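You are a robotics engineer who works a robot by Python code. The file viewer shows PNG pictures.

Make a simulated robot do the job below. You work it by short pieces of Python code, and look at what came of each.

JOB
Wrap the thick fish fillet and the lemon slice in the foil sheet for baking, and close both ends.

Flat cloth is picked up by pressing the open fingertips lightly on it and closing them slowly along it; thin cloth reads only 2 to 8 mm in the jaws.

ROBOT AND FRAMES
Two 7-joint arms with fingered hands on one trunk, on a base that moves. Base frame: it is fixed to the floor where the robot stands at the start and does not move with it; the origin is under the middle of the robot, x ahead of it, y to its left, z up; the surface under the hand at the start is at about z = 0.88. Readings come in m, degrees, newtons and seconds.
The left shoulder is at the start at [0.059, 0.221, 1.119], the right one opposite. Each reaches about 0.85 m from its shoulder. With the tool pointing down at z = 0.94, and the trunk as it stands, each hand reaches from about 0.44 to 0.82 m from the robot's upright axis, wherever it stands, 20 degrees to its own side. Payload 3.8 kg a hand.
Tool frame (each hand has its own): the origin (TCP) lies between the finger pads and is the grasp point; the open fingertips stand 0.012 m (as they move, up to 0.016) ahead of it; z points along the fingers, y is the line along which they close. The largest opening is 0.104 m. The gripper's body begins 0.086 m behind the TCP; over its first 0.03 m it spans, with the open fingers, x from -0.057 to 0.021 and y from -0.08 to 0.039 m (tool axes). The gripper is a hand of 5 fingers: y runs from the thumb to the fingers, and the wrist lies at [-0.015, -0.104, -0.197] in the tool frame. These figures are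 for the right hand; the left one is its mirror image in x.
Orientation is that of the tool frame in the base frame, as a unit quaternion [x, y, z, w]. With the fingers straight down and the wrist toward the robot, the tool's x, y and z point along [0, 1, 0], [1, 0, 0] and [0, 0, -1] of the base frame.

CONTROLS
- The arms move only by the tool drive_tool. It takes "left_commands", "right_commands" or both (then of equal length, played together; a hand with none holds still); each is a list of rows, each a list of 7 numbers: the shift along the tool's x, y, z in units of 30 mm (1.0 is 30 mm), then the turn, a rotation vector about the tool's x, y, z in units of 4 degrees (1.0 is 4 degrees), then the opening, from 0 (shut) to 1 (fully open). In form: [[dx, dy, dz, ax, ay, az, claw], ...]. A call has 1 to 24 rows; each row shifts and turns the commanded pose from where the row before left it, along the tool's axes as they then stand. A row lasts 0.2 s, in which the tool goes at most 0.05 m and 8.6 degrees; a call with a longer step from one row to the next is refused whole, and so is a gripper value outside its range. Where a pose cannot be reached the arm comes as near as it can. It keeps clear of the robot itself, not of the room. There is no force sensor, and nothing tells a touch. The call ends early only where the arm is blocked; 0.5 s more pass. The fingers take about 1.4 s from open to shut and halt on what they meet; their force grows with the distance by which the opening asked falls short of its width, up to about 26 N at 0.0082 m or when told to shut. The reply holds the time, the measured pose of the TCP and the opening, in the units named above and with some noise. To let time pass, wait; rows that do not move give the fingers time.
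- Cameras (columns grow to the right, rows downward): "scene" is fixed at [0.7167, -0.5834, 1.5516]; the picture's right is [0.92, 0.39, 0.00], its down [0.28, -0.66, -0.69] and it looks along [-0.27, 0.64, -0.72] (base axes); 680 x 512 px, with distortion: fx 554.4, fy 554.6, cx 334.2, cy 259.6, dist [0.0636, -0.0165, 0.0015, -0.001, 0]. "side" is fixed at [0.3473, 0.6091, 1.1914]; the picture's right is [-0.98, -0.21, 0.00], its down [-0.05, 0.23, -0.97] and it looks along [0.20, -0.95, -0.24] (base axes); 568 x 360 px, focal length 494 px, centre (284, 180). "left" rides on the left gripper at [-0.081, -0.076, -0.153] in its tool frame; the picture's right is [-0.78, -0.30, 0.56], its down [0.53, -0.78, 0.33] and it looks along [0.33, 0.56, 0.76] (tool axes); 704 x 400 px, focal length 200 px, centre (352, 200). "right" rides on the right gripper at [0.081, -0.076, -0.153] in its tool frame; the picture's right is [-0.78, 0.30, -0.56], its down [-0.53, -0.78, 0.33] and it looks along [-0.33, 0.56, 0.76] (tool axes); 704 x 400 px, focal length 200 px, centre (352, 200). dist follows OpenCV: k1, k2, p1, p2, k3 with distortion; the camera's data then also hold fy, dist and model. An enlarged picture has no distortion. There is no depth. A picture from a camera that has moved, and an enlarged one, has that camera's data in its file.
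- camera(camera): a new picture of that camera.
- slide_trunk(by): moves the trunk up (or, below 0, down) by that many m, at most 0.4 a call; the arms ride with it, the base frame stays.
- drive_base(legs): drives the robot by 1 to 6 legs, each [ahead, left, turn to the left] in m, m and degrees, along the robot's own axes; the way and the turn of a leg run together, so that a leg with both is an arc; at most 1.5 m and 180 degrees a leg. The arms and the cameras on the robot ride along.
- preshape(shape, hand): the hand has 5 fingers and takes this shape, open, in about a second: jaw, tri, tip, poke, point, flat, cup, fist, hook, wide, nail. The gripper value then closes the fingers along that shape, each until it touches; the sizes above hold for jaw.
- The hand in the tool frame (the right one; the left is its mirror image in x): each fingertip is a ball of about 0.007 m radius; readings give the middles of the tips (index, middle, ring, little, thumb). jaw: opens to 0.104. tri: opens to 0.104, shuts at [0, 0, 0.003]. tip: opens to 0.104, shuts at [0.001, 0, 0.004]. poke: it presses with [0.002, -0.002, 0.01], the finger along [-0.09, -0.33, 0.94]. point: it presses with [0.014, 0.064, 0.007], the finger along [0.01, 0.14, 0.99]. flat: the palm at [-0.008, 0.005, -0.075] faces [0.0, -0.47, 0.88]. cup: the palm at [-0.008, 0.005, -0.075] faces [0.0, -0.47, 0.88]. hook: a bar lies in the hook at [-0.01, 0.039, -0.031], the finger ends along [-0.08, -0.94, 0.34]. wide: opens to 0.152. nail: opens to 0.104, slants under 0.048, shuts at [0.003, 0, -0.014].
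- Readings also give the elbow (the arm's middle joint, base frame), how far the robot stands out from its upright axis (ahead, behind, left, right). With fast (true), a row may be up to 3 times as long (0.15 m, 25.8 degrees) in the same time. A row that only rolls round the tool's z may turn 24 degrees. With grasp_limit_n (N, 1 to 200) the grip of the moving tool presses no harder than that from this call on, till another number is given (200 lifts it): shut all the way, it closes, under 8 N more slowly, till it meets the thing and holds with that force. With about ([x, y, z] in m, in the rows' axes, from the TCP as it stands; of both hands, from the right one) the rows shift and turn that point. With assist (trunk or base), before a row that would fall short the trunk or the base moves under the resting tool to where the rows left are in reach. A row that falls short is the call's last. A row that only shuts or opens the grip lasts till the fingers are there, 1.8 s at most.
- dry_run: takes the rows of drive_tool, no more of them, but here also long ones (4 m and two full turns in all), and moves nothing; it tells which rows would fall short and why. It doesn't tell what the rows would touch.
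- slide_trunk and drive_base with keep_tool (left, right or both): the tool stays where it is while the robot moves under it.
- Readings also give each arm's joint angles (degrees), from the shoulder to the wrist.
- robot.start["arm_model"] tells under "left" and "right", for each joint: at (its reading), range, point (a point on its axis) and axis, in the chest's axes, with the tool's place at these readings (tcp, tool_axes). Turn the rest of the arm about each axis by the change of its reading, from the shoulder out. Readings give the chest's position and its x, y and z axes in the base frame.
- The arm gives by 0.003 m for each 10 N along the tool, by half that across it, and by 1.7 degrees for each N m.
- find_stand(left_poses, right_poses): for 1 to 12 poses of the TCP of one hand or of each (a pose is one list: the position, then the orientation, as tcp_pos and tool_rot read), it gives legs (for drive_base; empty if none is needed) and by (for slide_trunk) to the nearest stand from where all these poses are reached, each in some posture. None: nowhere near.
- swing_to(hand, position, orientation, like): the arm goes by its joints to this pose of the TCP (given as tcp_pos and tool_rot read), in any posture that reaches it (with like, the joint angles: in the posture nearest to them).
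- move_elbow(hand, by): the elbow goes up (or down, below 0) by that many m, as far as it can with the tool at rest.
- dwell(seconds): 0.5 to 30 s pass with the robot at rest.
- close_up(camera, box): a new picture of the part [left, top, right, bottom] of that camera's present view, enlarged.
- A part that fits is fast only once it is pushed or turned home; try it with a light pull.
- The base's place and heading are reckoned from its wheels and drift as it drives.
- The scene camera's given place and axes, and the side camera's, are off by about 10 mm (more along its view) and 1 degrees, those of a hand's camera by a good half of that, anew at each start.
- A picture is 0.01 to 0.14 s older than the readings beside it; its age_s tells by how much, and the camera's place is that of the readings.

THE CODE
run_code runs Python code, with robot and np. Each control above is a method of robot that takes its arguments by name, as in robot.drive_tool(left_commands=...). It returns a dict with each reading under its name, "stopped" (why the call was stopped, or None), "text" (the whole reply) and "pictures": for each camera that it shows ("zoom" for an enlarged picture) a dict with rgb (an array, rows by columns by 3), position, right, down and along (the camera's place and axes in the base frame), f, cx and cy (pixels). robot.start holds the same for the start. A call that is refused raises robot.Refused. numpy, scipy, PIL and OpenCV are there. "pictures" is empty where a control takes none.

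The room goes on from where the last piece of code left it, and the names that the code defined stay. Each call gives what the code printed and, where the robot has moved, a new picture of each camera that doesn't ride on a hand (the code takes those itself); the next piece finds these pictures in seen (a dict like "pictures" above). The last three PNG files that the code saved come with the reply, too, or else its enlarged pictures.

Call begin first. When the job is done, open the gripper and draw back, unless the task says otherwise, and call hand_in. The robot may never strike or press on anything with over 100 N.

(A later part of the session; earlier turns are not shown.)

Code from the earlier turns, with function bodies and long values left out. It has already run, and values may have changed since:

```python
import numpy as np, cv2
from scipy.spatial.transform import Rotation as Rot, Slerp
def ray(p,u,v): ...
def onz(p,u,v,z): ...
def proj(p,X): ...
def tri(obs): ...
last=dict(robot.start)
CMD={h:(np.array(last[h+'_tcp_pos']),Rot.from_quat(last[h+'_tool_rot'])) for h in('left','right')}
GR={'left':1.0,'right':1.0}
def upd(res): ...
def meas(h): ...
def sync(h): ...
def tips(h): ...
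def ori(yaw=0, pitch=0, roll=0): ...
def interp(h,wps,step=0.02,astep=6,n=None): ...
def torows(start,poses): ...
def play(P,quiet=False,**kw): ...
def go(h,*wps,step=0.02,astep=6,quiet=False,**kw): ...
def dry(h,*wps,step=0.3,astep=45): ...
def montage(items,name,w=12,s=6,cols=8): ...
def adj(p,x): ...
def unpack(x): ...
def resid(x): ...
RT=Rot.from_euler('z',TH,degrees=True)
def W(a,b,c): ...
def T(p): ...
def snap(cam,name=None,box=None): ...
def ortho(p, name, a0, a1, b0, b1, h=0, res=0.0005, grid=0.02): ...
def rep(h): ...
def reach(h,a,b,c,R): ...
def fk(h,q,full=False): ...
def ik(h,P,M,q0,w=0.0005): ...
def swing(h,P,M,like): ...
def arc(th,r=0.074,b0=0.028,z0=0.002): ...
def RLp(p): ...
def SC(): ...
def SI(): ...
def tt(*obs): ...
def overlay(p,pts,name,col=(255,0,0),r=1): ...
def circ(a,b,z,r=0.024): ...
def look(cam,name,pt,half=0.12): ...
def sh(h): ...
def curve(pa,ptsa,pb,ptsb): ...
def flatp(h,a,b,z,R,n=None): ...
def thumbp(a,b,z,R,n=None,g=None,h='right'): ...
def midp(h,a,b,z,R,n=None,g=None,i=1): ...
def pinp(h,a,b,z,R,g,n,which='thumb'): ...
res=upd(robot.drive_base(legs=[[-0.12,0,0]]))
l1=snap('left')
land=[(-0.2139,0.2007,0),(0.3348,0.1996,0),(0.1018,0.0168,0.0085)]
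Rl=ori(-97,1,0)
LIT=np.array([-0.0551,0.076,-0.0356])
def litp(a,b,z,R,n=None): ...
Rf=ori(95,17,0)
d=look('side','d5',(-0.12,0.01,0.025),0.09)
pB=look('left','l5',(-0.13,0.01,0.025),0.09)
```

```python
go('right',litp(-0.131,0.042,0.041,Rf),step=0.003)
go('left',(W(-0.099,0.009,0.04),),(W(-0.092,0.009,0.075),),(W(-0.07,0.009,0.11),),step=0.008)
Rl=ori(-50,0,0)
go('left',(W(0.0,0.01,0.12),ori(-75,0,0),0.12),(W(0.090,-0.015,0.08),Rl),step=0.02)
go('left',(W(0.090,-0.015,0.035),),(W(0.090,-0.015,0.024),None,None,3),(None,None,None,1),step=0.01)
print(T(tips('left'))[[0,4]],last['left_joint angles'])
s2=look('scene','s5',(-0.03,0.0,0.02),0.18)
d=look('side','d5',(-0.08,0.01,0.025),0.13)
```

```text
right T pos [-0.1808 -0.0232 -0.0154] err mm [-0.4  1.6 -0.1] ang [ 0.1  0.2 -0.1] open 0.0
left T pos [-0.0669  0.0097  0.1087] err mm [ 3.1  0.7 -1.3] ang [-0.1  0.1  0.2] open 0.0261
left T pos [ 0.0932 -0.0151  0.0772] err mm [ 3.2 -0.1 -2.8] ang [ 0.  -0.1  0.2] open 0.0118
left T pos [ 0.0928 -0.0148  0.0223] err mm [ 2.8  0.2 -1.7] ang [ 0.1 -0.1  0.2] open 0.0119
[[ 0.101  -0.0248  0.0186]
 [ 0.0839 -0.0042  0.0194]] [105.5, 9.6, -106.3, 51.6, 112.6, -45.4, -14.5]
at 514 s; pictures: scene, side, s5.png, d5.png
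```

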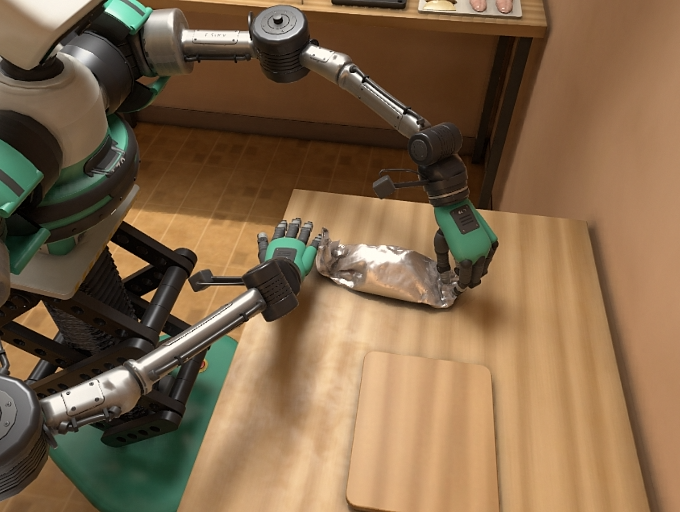

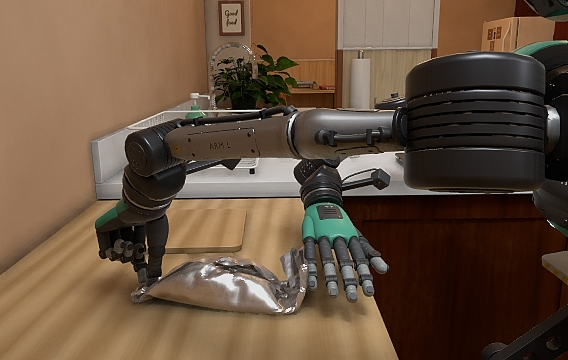

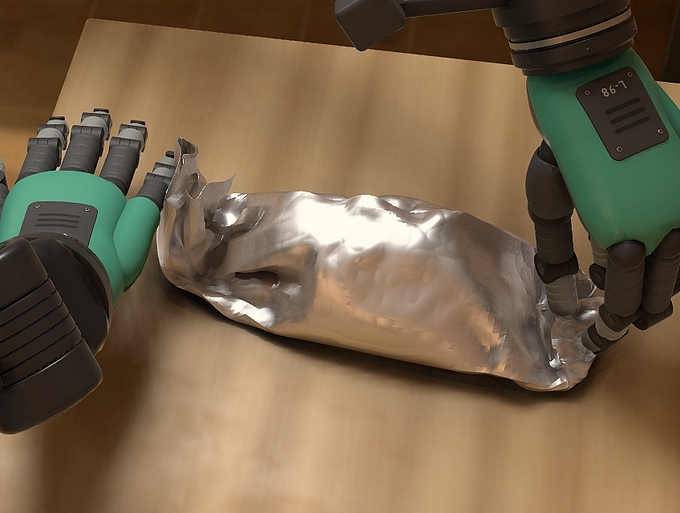

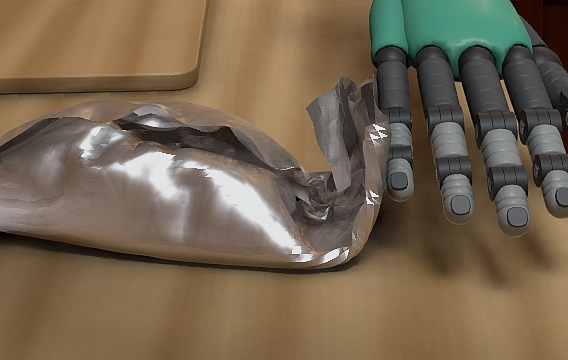

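```python
go('right',litp(-0.112,0.042,0.053,Rf),litp(-0.092,0.041,0.058,Rf),step=0.003)
d=look('side','d4',(-0.08,0.01,0.025),0.11)
go('right',litp(-0.075,0.040,0.056,Rf),litp(-0.066,0.038,0.048,Rf),step=0.003)
print(T(tips('right')))
d=look('side','d5',(-0.08,0.01,0.025),0.11)
s2=look('scene','s5',(-0.03,0.0,0.02),0.18)
```

```text
right T pos [-0.1413 -0.0247 -0.0002] err mm [ 0.2  1.1 -1.9] ang [ 0.   0.1 -0.2] open 0.0
right T pos [-0.1148 -0.0299 -0.0094] err mm [ 0.6 -1.1 -1.1] ang [ 0.   0.1 -0.2] open 0.0
[[-0.1345  0.0534  0.0419]
 [-0.1113  0.0667  0.0411]
 [-0.0898  0.0579  0.042 ]
 [-0.0646  0.0359  0.0431]
 [-0.1583  0.0072  0.0521]]
at 521 s; pictures: scene, side, d4.png, d5.png, s5.png
```

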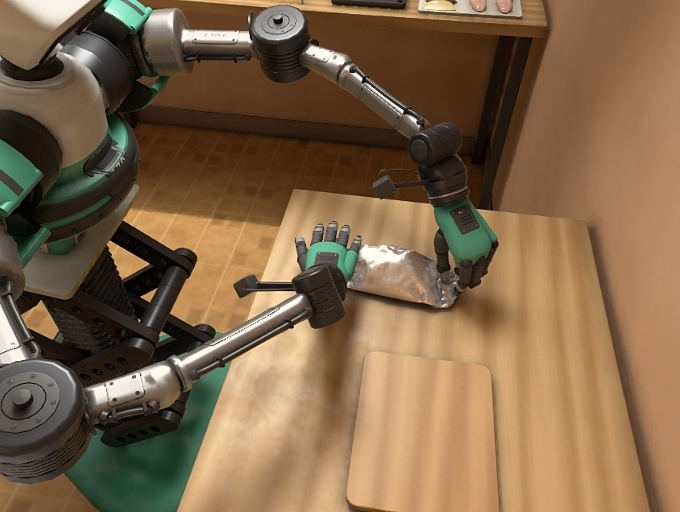

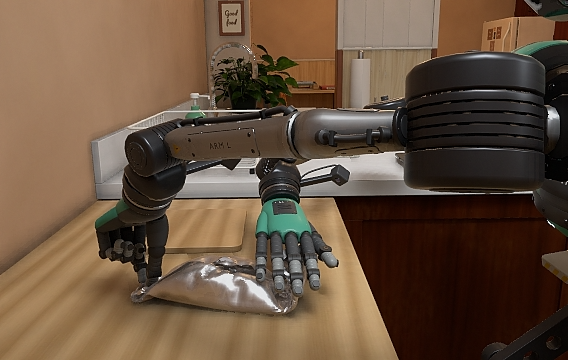

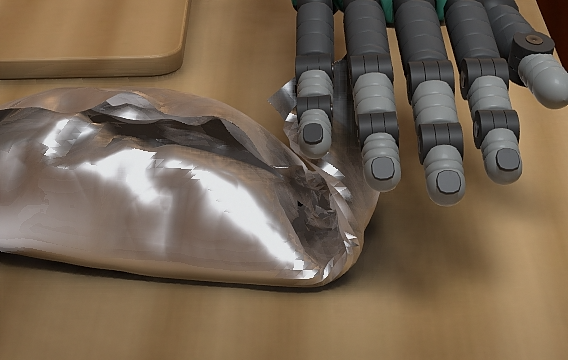

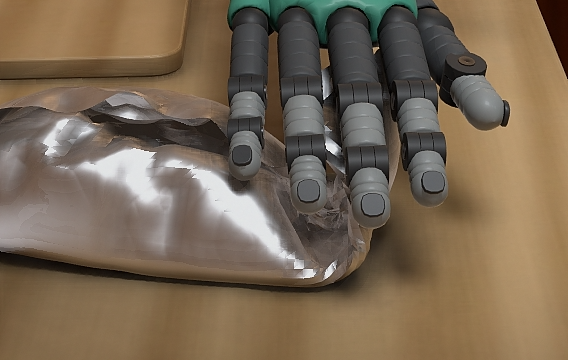

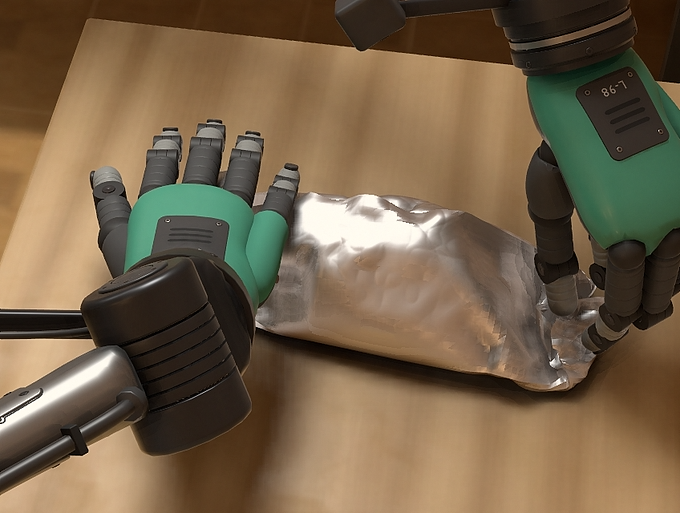

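```python
Rb=Rot.from_rotvec(RT.apply([0,1,0])*np.radians(-11))
Rp=Rb*ori(92,21,0)
go('right',litp(-0.064,0.034,0.042,Rp,5),litp(-0.062,0.034,0.034,Rp,4),(None,None,None,2))
print(T(tips('right')))
d=look('side','d4',(-0.08,0.01,0.025),0.11)
go('right',litp(-0.062,0.034,0.07,Rp,6),litp(-0.09,-0.10,0.13,ori(90,10,0)),step=0.02)
d=look('side','d5',(-0.06,0.01,0.025),0.12)
qA=look('right','r5',(-0.07,0.0,0.025),0.12)
```

```text
right T pos [-0.104  -0.0269 -0.0373] err mm [-1.5 -0.8 -1.8] ang [ 0.   0.2 -0.2] open 0.0
[[-0.1296  0.0536  0.0158]
 [-0.1062  0.0657  0.0204]
 [-0.0856  0.0557  0.0245]
 [-0.0628  0.0329  0.0333]
 [-0.1567  0.0081  0.0178]]
right T pos [-0.1452 -0.1686  0.0804] err mm [-0.1  0.  -1.3] ang [ 0.1 -0.2  0.1] open 0.0
at 527 s; pictures: scene, side, d4.png, d5.png, r5.png
```

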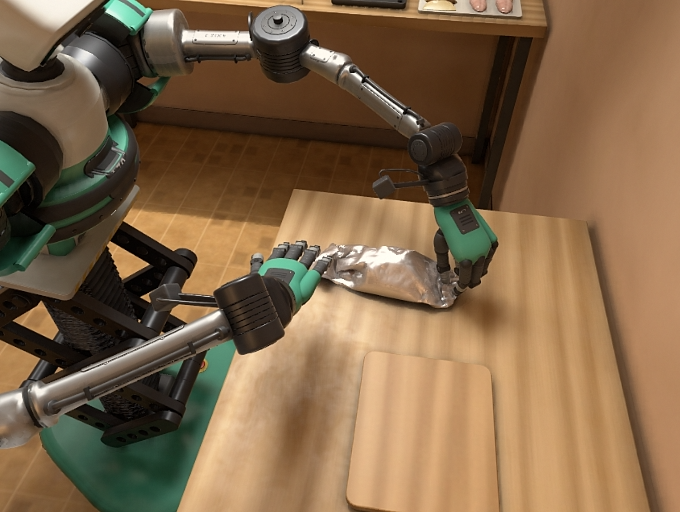

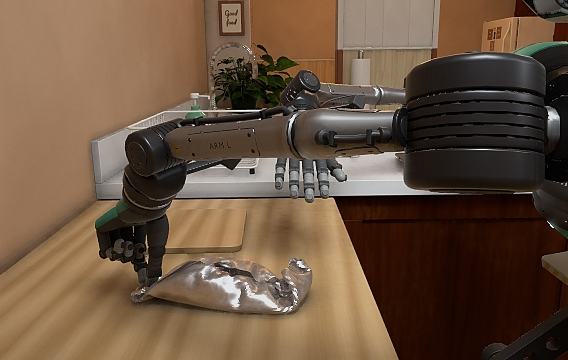

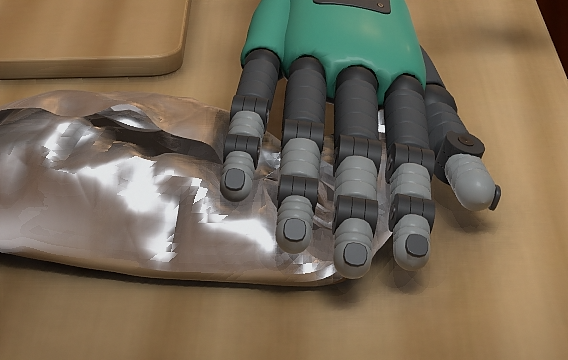

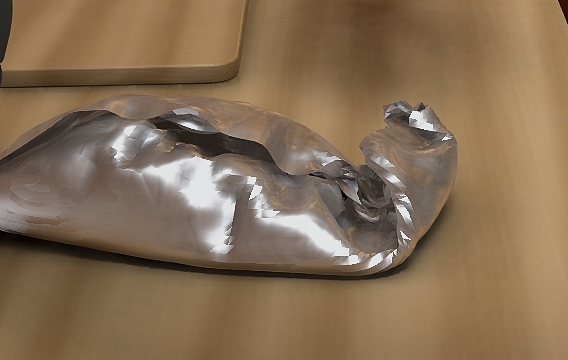

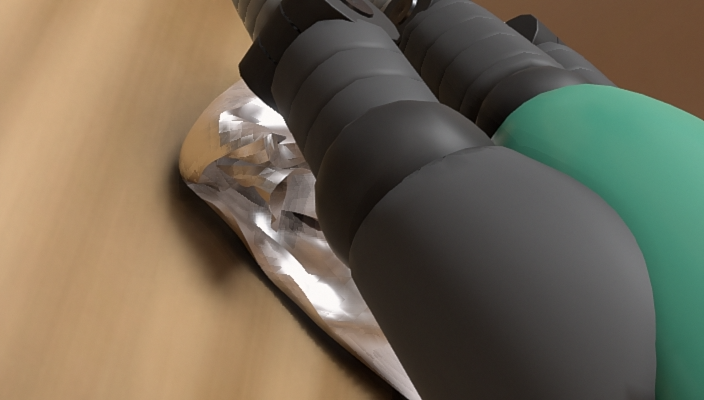

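```python
go('right',(W(-0.10,-0.20,0.13),ori(60,0,0)),step=0.025,quiet=True)
upd(robot.preshape(shape='jaw',hand='right'));GR['right']=1.0
go('right',(W(-0.09,-0.09,0.12),ori(10,0,0),0.6),step=0.025)
print(last['right_joint angles'])
qA=look('right','r5',(-0.09,0.005,0.025),0.11)
s2=look('scene','s5',(-0.08,0.0,0.025),0.11)
d=look('side','d5',(-0.09,0.01,0.025),0.08)
```

```text
right T pos [-0.0887 -0.0893  0.1173] err mm [ 1.3  0.7 -2.7] ang [0.1 0.1 0. ] open 0.0626
[108.4, 53.2, -85.7, 122.9, 67.8, -78.5, 62.8]
at 531 s; pictures: scene, side, r5.png, s5.png, d5.png
```

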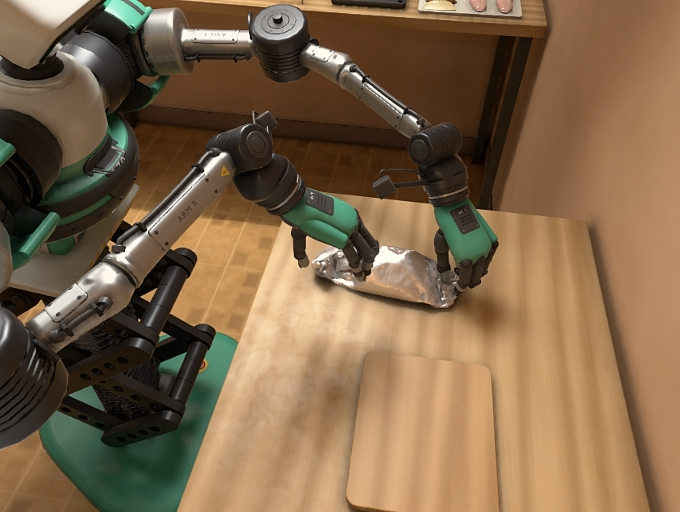

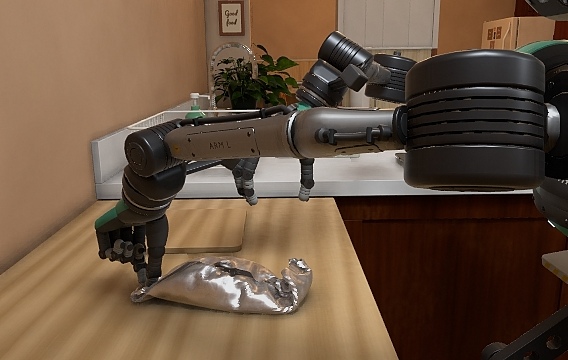

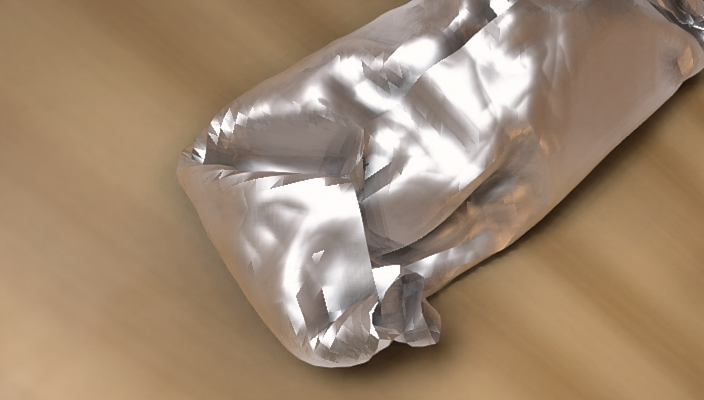

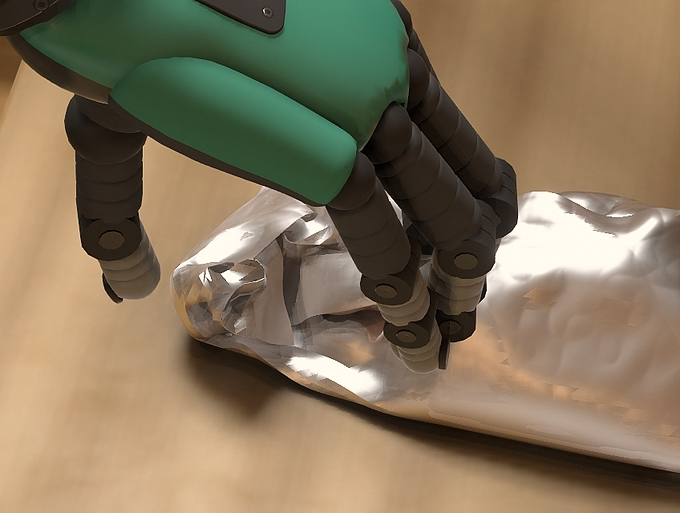

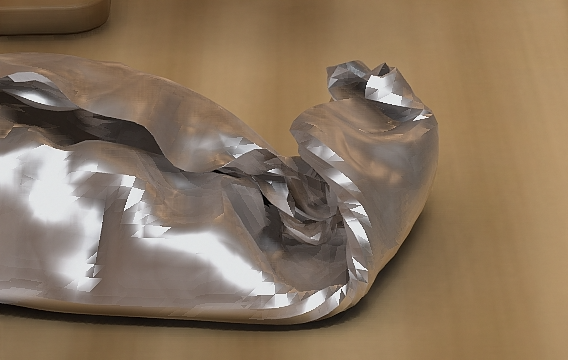

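```python
print('tipL',tt((qA,350,180),(d,295,122)),'bunch',tt((qA,435,320),(s2,263,265),(d,330,70)),'loopR',tt((qA,325,362),(s2,178,290)),'loopL',tt((qA,182,170),(d,345,300)))
Rj=ori(-5,-6,4)
go('right',(W(-0.11,-0.02,0.11),Rj,0.10),(None,None,None,1),step=0.02,quiet=True)
go('right',midp('right',-0.104,0.0,0.07,Rj),step=0.015,quiet=True)
go('right',midp('right',-0.101,0.0,0.04,Rj),midp('right',-0.099,0.0,0.018,Rj),(None,None,None,2),step=0.004)
print(T(tips('right')))
d=look('side','d4',(-0.09,0.01,0.025),0.08)
go('right',midp('right',-0.099,0.0,0.06,Rj),(W(-0.09,-0.09,0.12),ori(10,0,0)),step=0.012,quiet=True)
qA=look('right','r5',(-0.09,0.005,0.025),0.11)
d=look('side','d5',(-0.09,0.01,0.025),0.08)
```

```text
tipL (array([-0.0922,  0.0081,  0.0423]), [0.0003, 0.0003]) bunch (array([-0.1045, -0.0314,  0.0439]), [0.0071, 0.0063, 0.003]) loopR (array([-0.1309, -0.0212,  0.0242]), [0.0007, 0.0007]) loopL (array([-0.1068,  0.0475,  0.0078]), [0.0016, 0.0016])
right T pos [-0.1089  0.0121  0.0235] err mm [ 2.   1.  -0.6] ang [ 0.1 -0.   0. ] open 0.01
[[-0.0962  0.0179  0.0188]
 [-0.098   0.0007  0.0169]
 [-0.0981 -0.0168  0.0198]
 [-0.0972 -0.033   0.0303]
 [-0.1223  0.0129  0.0213]]
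at 541 s; pictures: scene, side, d4.png, r5.png, d5.png
```

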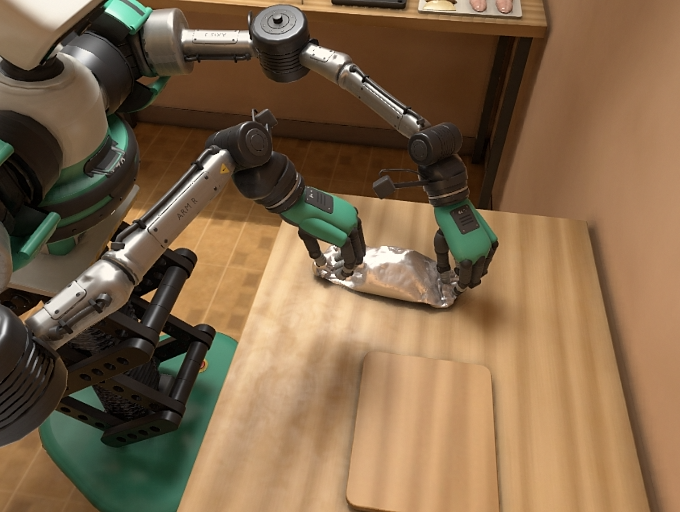

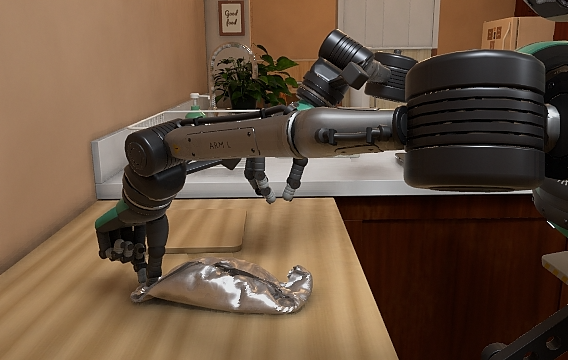

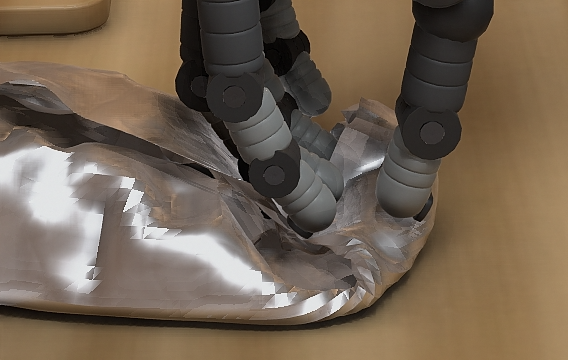

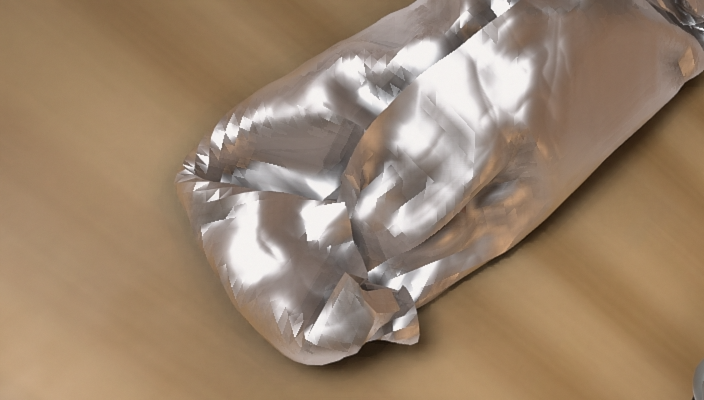

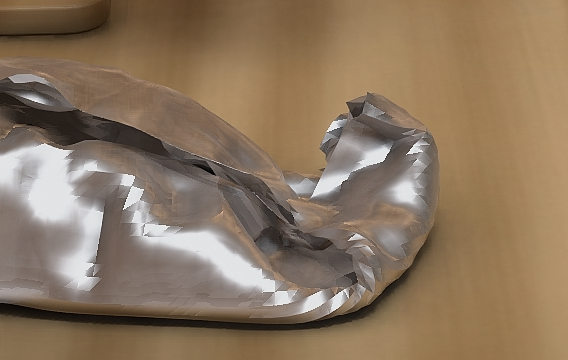

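```python
Rj=ori(-12,-10,4)
def press(a,b,z,R,zup=0.06,h='right'):
    go(h,midp(h,a,b,zup,R),step=0.015,quiet=True)
    go(h,midp(h,a,b,z,R),(None,None,None,2),step=0.004,quiet=True)
    print('press',(a,b,z),'tips z',np.round(T(tips(h))[:,2]*1000,1),'err',np.round((meas(h)[0]-CMD[h][0])*1000,1))
    go(h,midp(h,a,b,zup,R),step=0.012,quiet=True)
go('right',(W(-0.11,-0.02,0.10),Rj),step=0.02,quiet=True)
press(-0.114,-0.014,0.0145,Rj)
press(-0.113,0.020,0.0135,Rj)
go('right',(W(-0.09,-0.09,0.12),ori(10,0,0)),step=0.015,quiet=True)
qA=look('right','r5',(-0.09,0.005,0.025),0.11)
d=look('side','d5',(-0.09,0.01,0.025),0.08)
```

```text
press (-0.114, -0.014, 0.0145) tips z [15.8 14.  16.9 27.3 20.4] err [ 0.4  0.6 -0.4]
press (-0.113, 0.02, 0.0135) tips z [15.1 14.1 16.5 26.3 19.4] err [ 0.9 -1.7 -0.2]
at 556 s; pictures: scene, side, r5.png, d5.png
```

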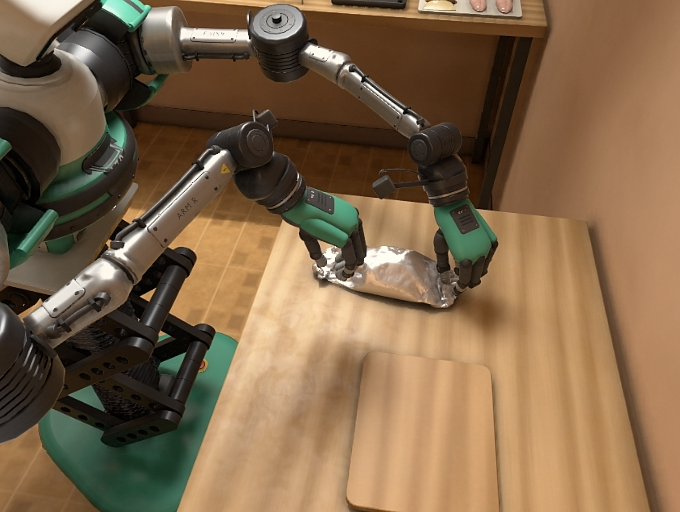

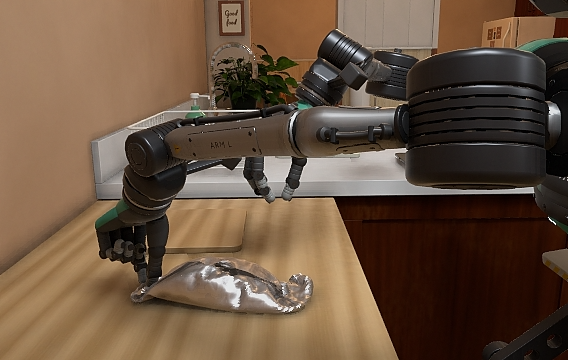

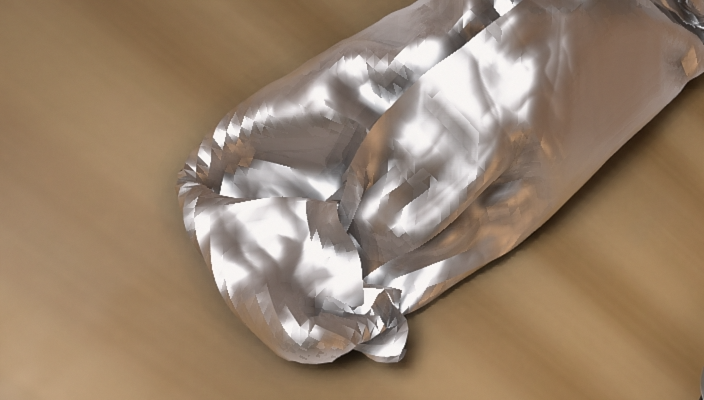

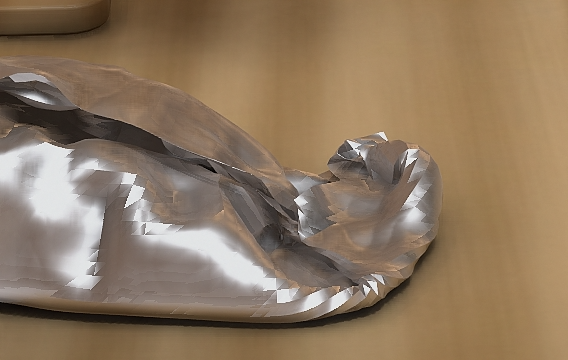

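```python
Rj=ori(-16,-10,4)
go('right',(W(-0.11,-0.02,0.10),Rj),step=0.02,quiet=True)
press(-0.124,-0.006,0.0105,Rj,zup=0.05)
press(-0.104,-0.014,0.0125,Rj,zup=0.05)
press(-0.112,0.022,0.0105,Rj,zup=0.05)
go('right',(W(-0.07,-0.10,0.13),ori(10,0,0)),step=0.015,quiet=True)
go('left',(W(0.090,-0.015,0.07),),(W(0.06,0.10,0.13),ori(-75,15,0)),(W(0.04,0.17,0.10),ori(-85,28,0)),step=0.015)
qA=look('right','r5',(-0.04,0.0,0.025),0.16)
pB=look('left','l5',(-0.01,0.01,0.03),0.15)
s2=look('scene','s5',(-0.01,0.0,0.025),0.15)
```

```text
press (-0.124, -0.006, 0.0105) tips z [10.2  9.8 11.9 22.2 14.9] err [ 1.1 -0.6 -0.8]
press (-0.104, -0.014, 0.0125) tips z [11.9 11.2 13.9 23.9 16.6] err [ 2.  -1.  -1.6]
press (-0.112, 0.022, 0.0105) tips z [11.2  9.1 11.8 21.8 14.5] err [ 2.4 -1.4 -1.5]
left T pos [0.0422 0.1707 0.0985] err mm [ 2.2  0.7 -1.5] ang [ 0.1 -0.1  0.2] open 0.0119
at 580 s; pictures: scene, side, r5.png, l5.png, s5.png
```

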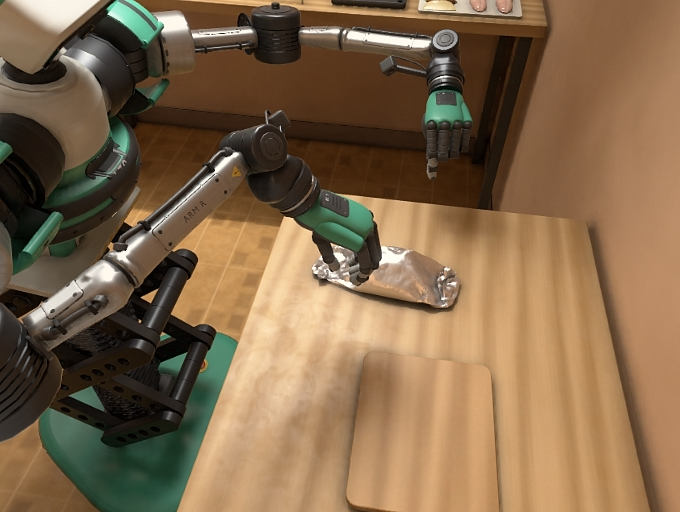

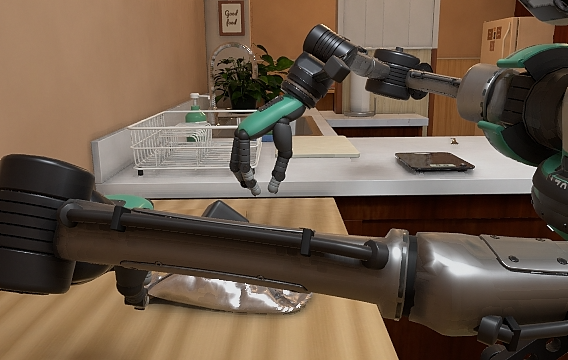

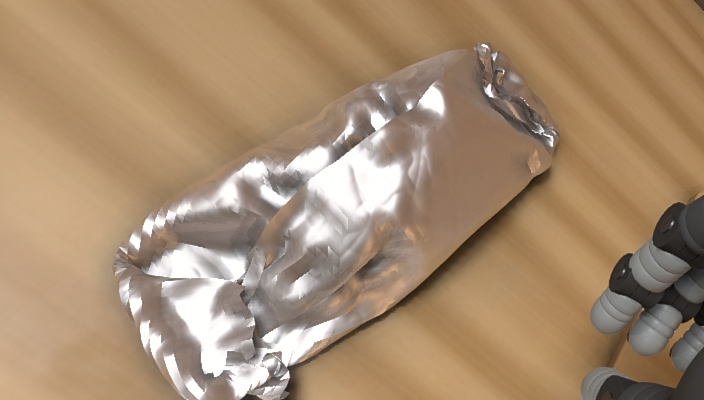

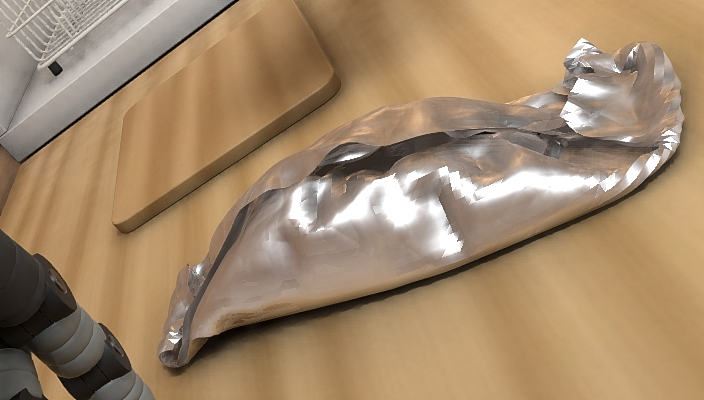

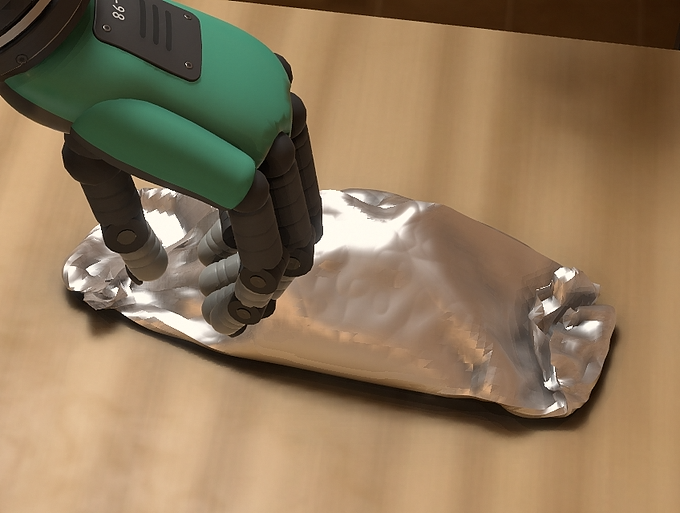

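```python
curve(qA,[(415,108),(370,135),(335,160),(300,188),(270,222)],pB,[(215,250),(245,205),(290,185),(330,165),(380,145),(420,135),(480,128),(550,133)])
pC=look('left','l5',(-0.01,0.01,0.045),0.06)
qC=look('right','r5',(0.06,-0.035,0.025),0.05)
```

```text
(415, 108) [0.0032 0.0084 0.0518] [0.0001, 0.0001]
(370, 135) [-0.0223  0.0123  0.0502] [0.0001, 0.0001]
(335, 160) [-0.0403  0.0144  0.0463] [0.0, 0.0]
(300, 188) [-0.0565  0.0162  0.0392] [0.0, 0.0]
(270, 222) [-0.0716  0.0156  0.0285] [0.0001, 0.0001]
at 580 s; pictures: l5.png, r5.png
```

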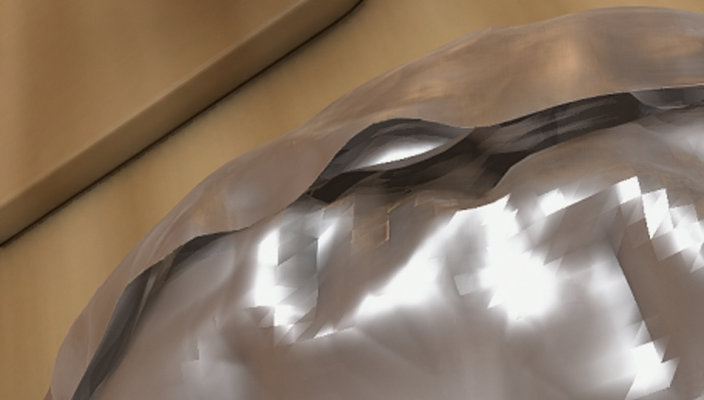

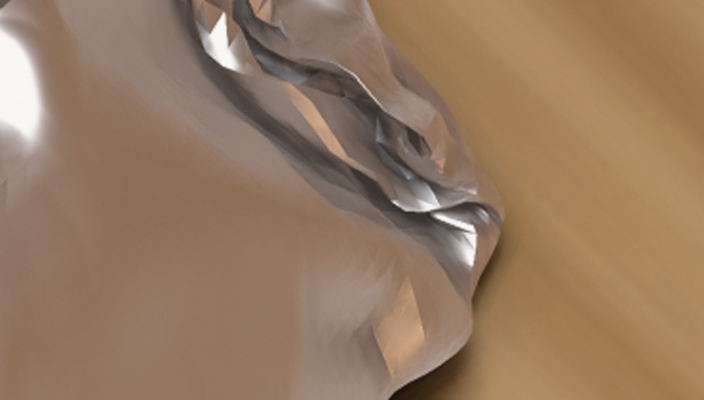

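```python
go('left',(W(0.02,0.24,0.14),ori(-80,20,0)),step=0.02,quiet=True)
Rj=ori(82,-14,2)
go('right',(W(-0.04,-0.03,0.12),Rj),step=0.02)
Rb=Rot.from_rotvec(RT.apply([0,1,0])*np.radians(-14))
press(-0.038,0.010,0.039,Rb*Rj,zup=0.075)
press(0.002,0.005,0.048,Rj,zup=0.078)
go('right',(W(-0.03,-0.14,0.15),ori(60,0,0)),step=0.02,quiet=True)
go('left',(W(0.04,0.17,0.10),ori(-85,28,0)),step=0.02,quiet=True)
pB=look('left','l5',(-0.01,0.01,0.03),0.15)
qA=look('right','r5',(-0.01,0.0,0.025),0.17)
```

```text
right T pos [-0.0369 -0.0312  0.1165] err mm [ 3.1 -1.2 -3.5] ang [0.1 0.5 0.2] open 0.0102
press (-0.038, 0.01, 0.039) tips z [33.5 38.2 44.6 58.5 41.2] err [ 1.8 -0.3 -1.9]
press (0.002, 0.005, 0.048) tips z [48.  47.8 50.3 60.4 54.3] err [ 1.9 -2.1 -0.2]
at 597 s; pictures: scene, side, l5.png, r5.png
```

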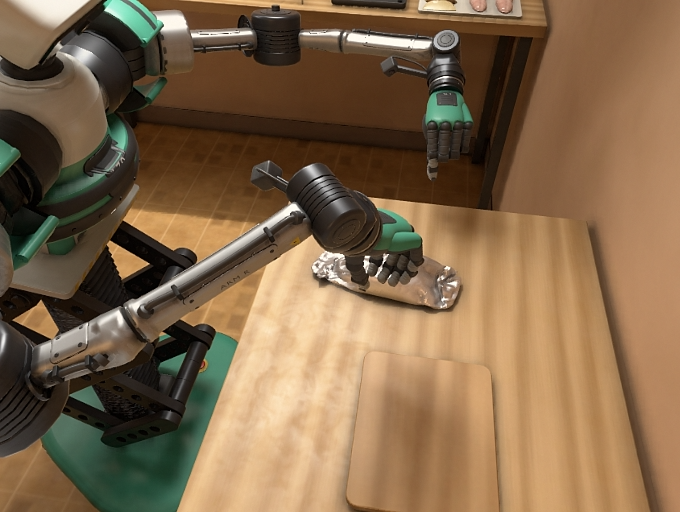

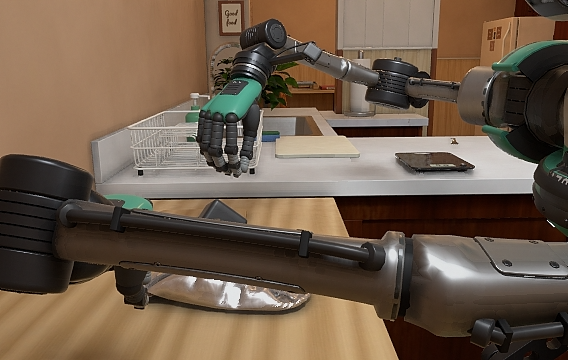

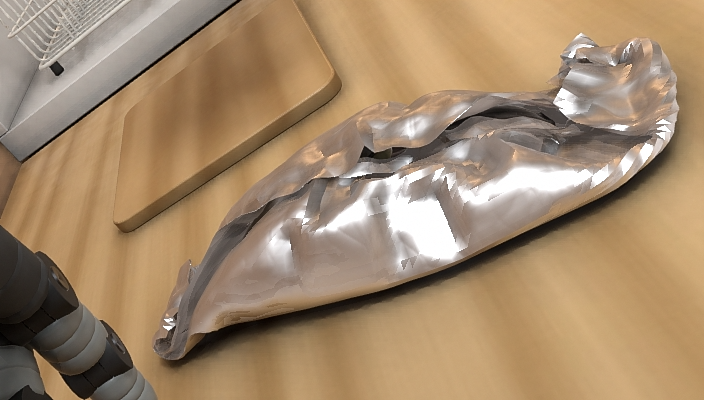

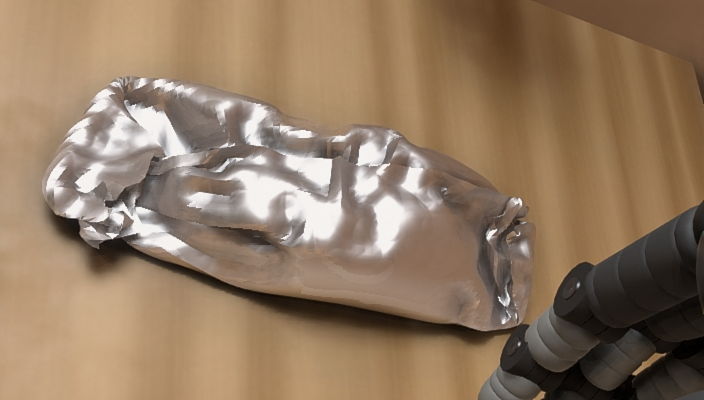

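```python
go('left',(W(0.0,0.25,0.16),ori(-80,15,0)),step=0.02,quiet=True)
Rb=Rot.from_rotvec(RT.apply([0,1,0])*np.radians(-14))
go('right',(W(-0.06,-0.02,0.11),Rb*Rj),step=0.02,quiet=True)
press(-0.062,0.008,0.032,Rb*Rj,zup=0.075)
go('right',(W(-0.05,-0.12,0.15),ori(50,0,0)),step=0.02,quiet=True)
go('left',(W(0.04,0.17,0.10),ori(-85,28,0)),step=0.02,quiet=True)
pB=look('left','l5',(-0.01,0.01,0.03),0.15)
qA=look('right','r5',(-0.01,0.0,0.025),0.17)
```

```text
press (-0.062, 0.008, 0.032) tips z [27.5 31.1 37.4 51.4 34. ] err [ 1.5  0.5 -0.8]
at 609 s; pictures: scene, side, l5.png, r5.png
```

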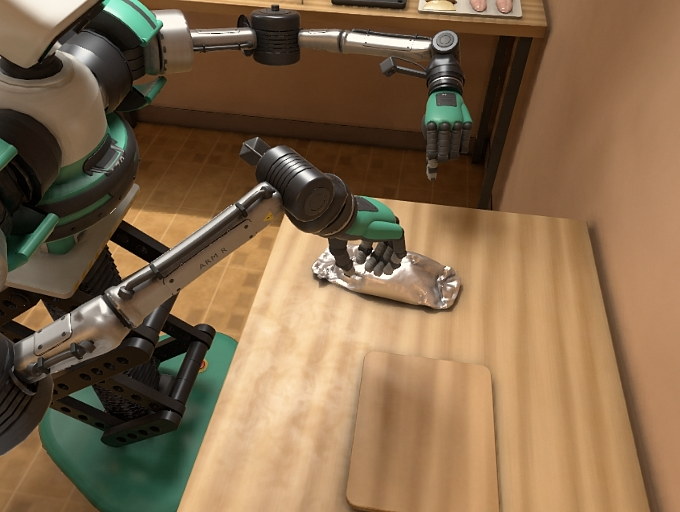

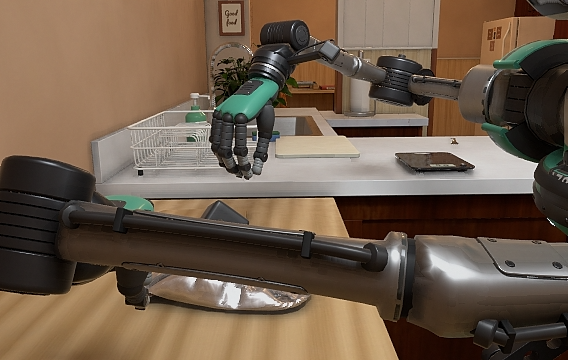

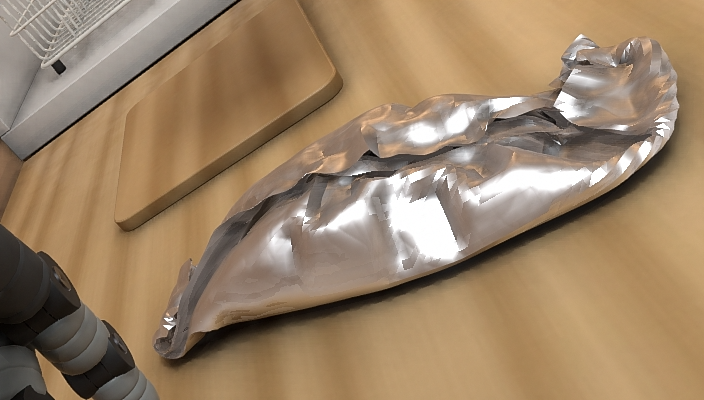

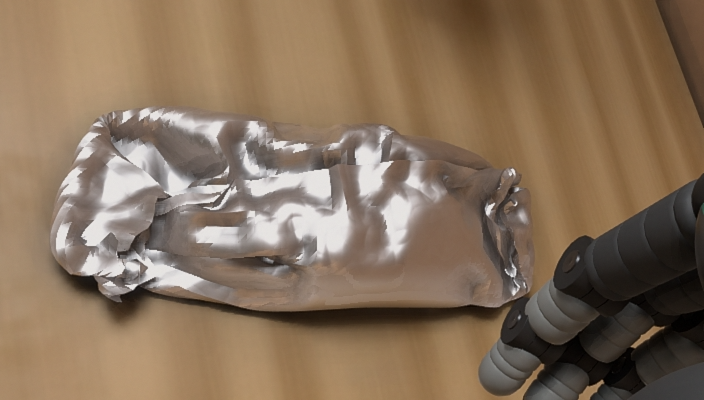

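```python
go('left',(W(-0.02,0.26,0.22),ori(-60,0,0)),step=0.025,quiet=True)
go('right',(W(-0.04,-0.24,0.10),ori(80,25,0)),step=0.025,quiet=True)
qB=look('right','r4',(-0.01,-0.02,0.02),0.15)
go('right',(W(-0.10,-0.28,0.24),ori(30,0,0),1.0),step=0.025)
upd(robot.preshape(shape='jaw',hand='left'));GR['left']=1.0
go('left',(W(-0.10,0.28,0.32),ori(-30,0,0),1.0),step=0.025)
upd(robot.dwell(seconds=10))
s2=look('scene','s5',(-0.01,0.0,0.025),0.15)
d=look('side','d5',(-0.01,0.0,0.025),0.14)
print(last['left_opening'],last['right_opening'])
```

```text
right T pos [-0.0978 -0.2799  0.2396] err mm [ 2.2  0.1 -0.4] ang [-0.1 -0.1 -0.4] open 0.0922
left T pos [-0.0985  0.2785  0.3189] err mm [ 1.5 -1.5 -1.1] ang [-0.2 -0.2  0.3] open 0.1029
0.1029 0.0966
at 629 s; pictures: scene, side, r4.png, s5.png, d5.png
```

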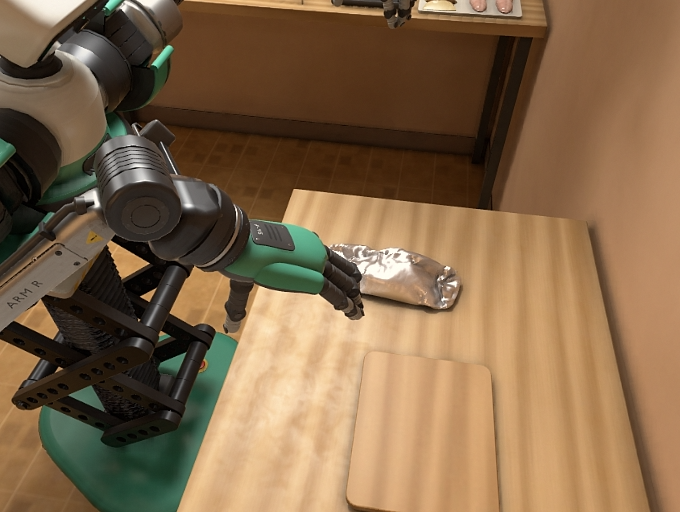

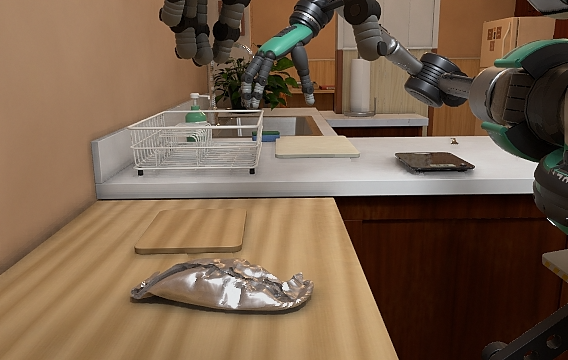

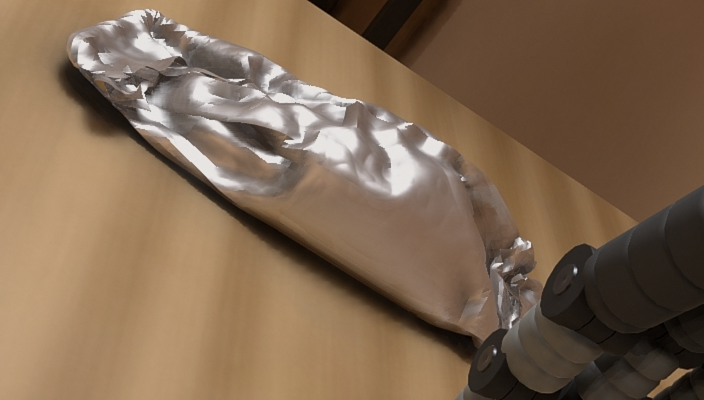

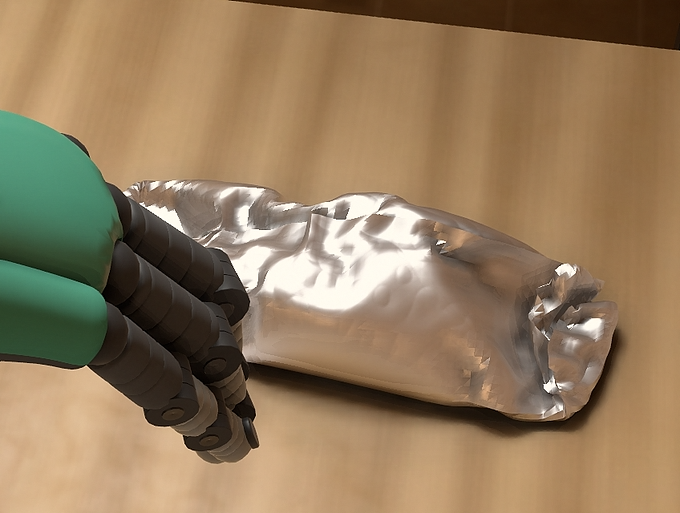

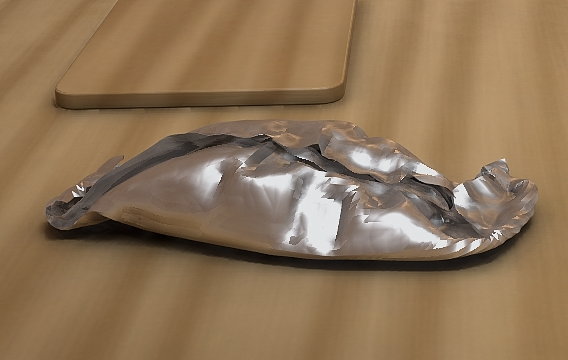

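Request:
hand_in()

```text
Handed in.
```

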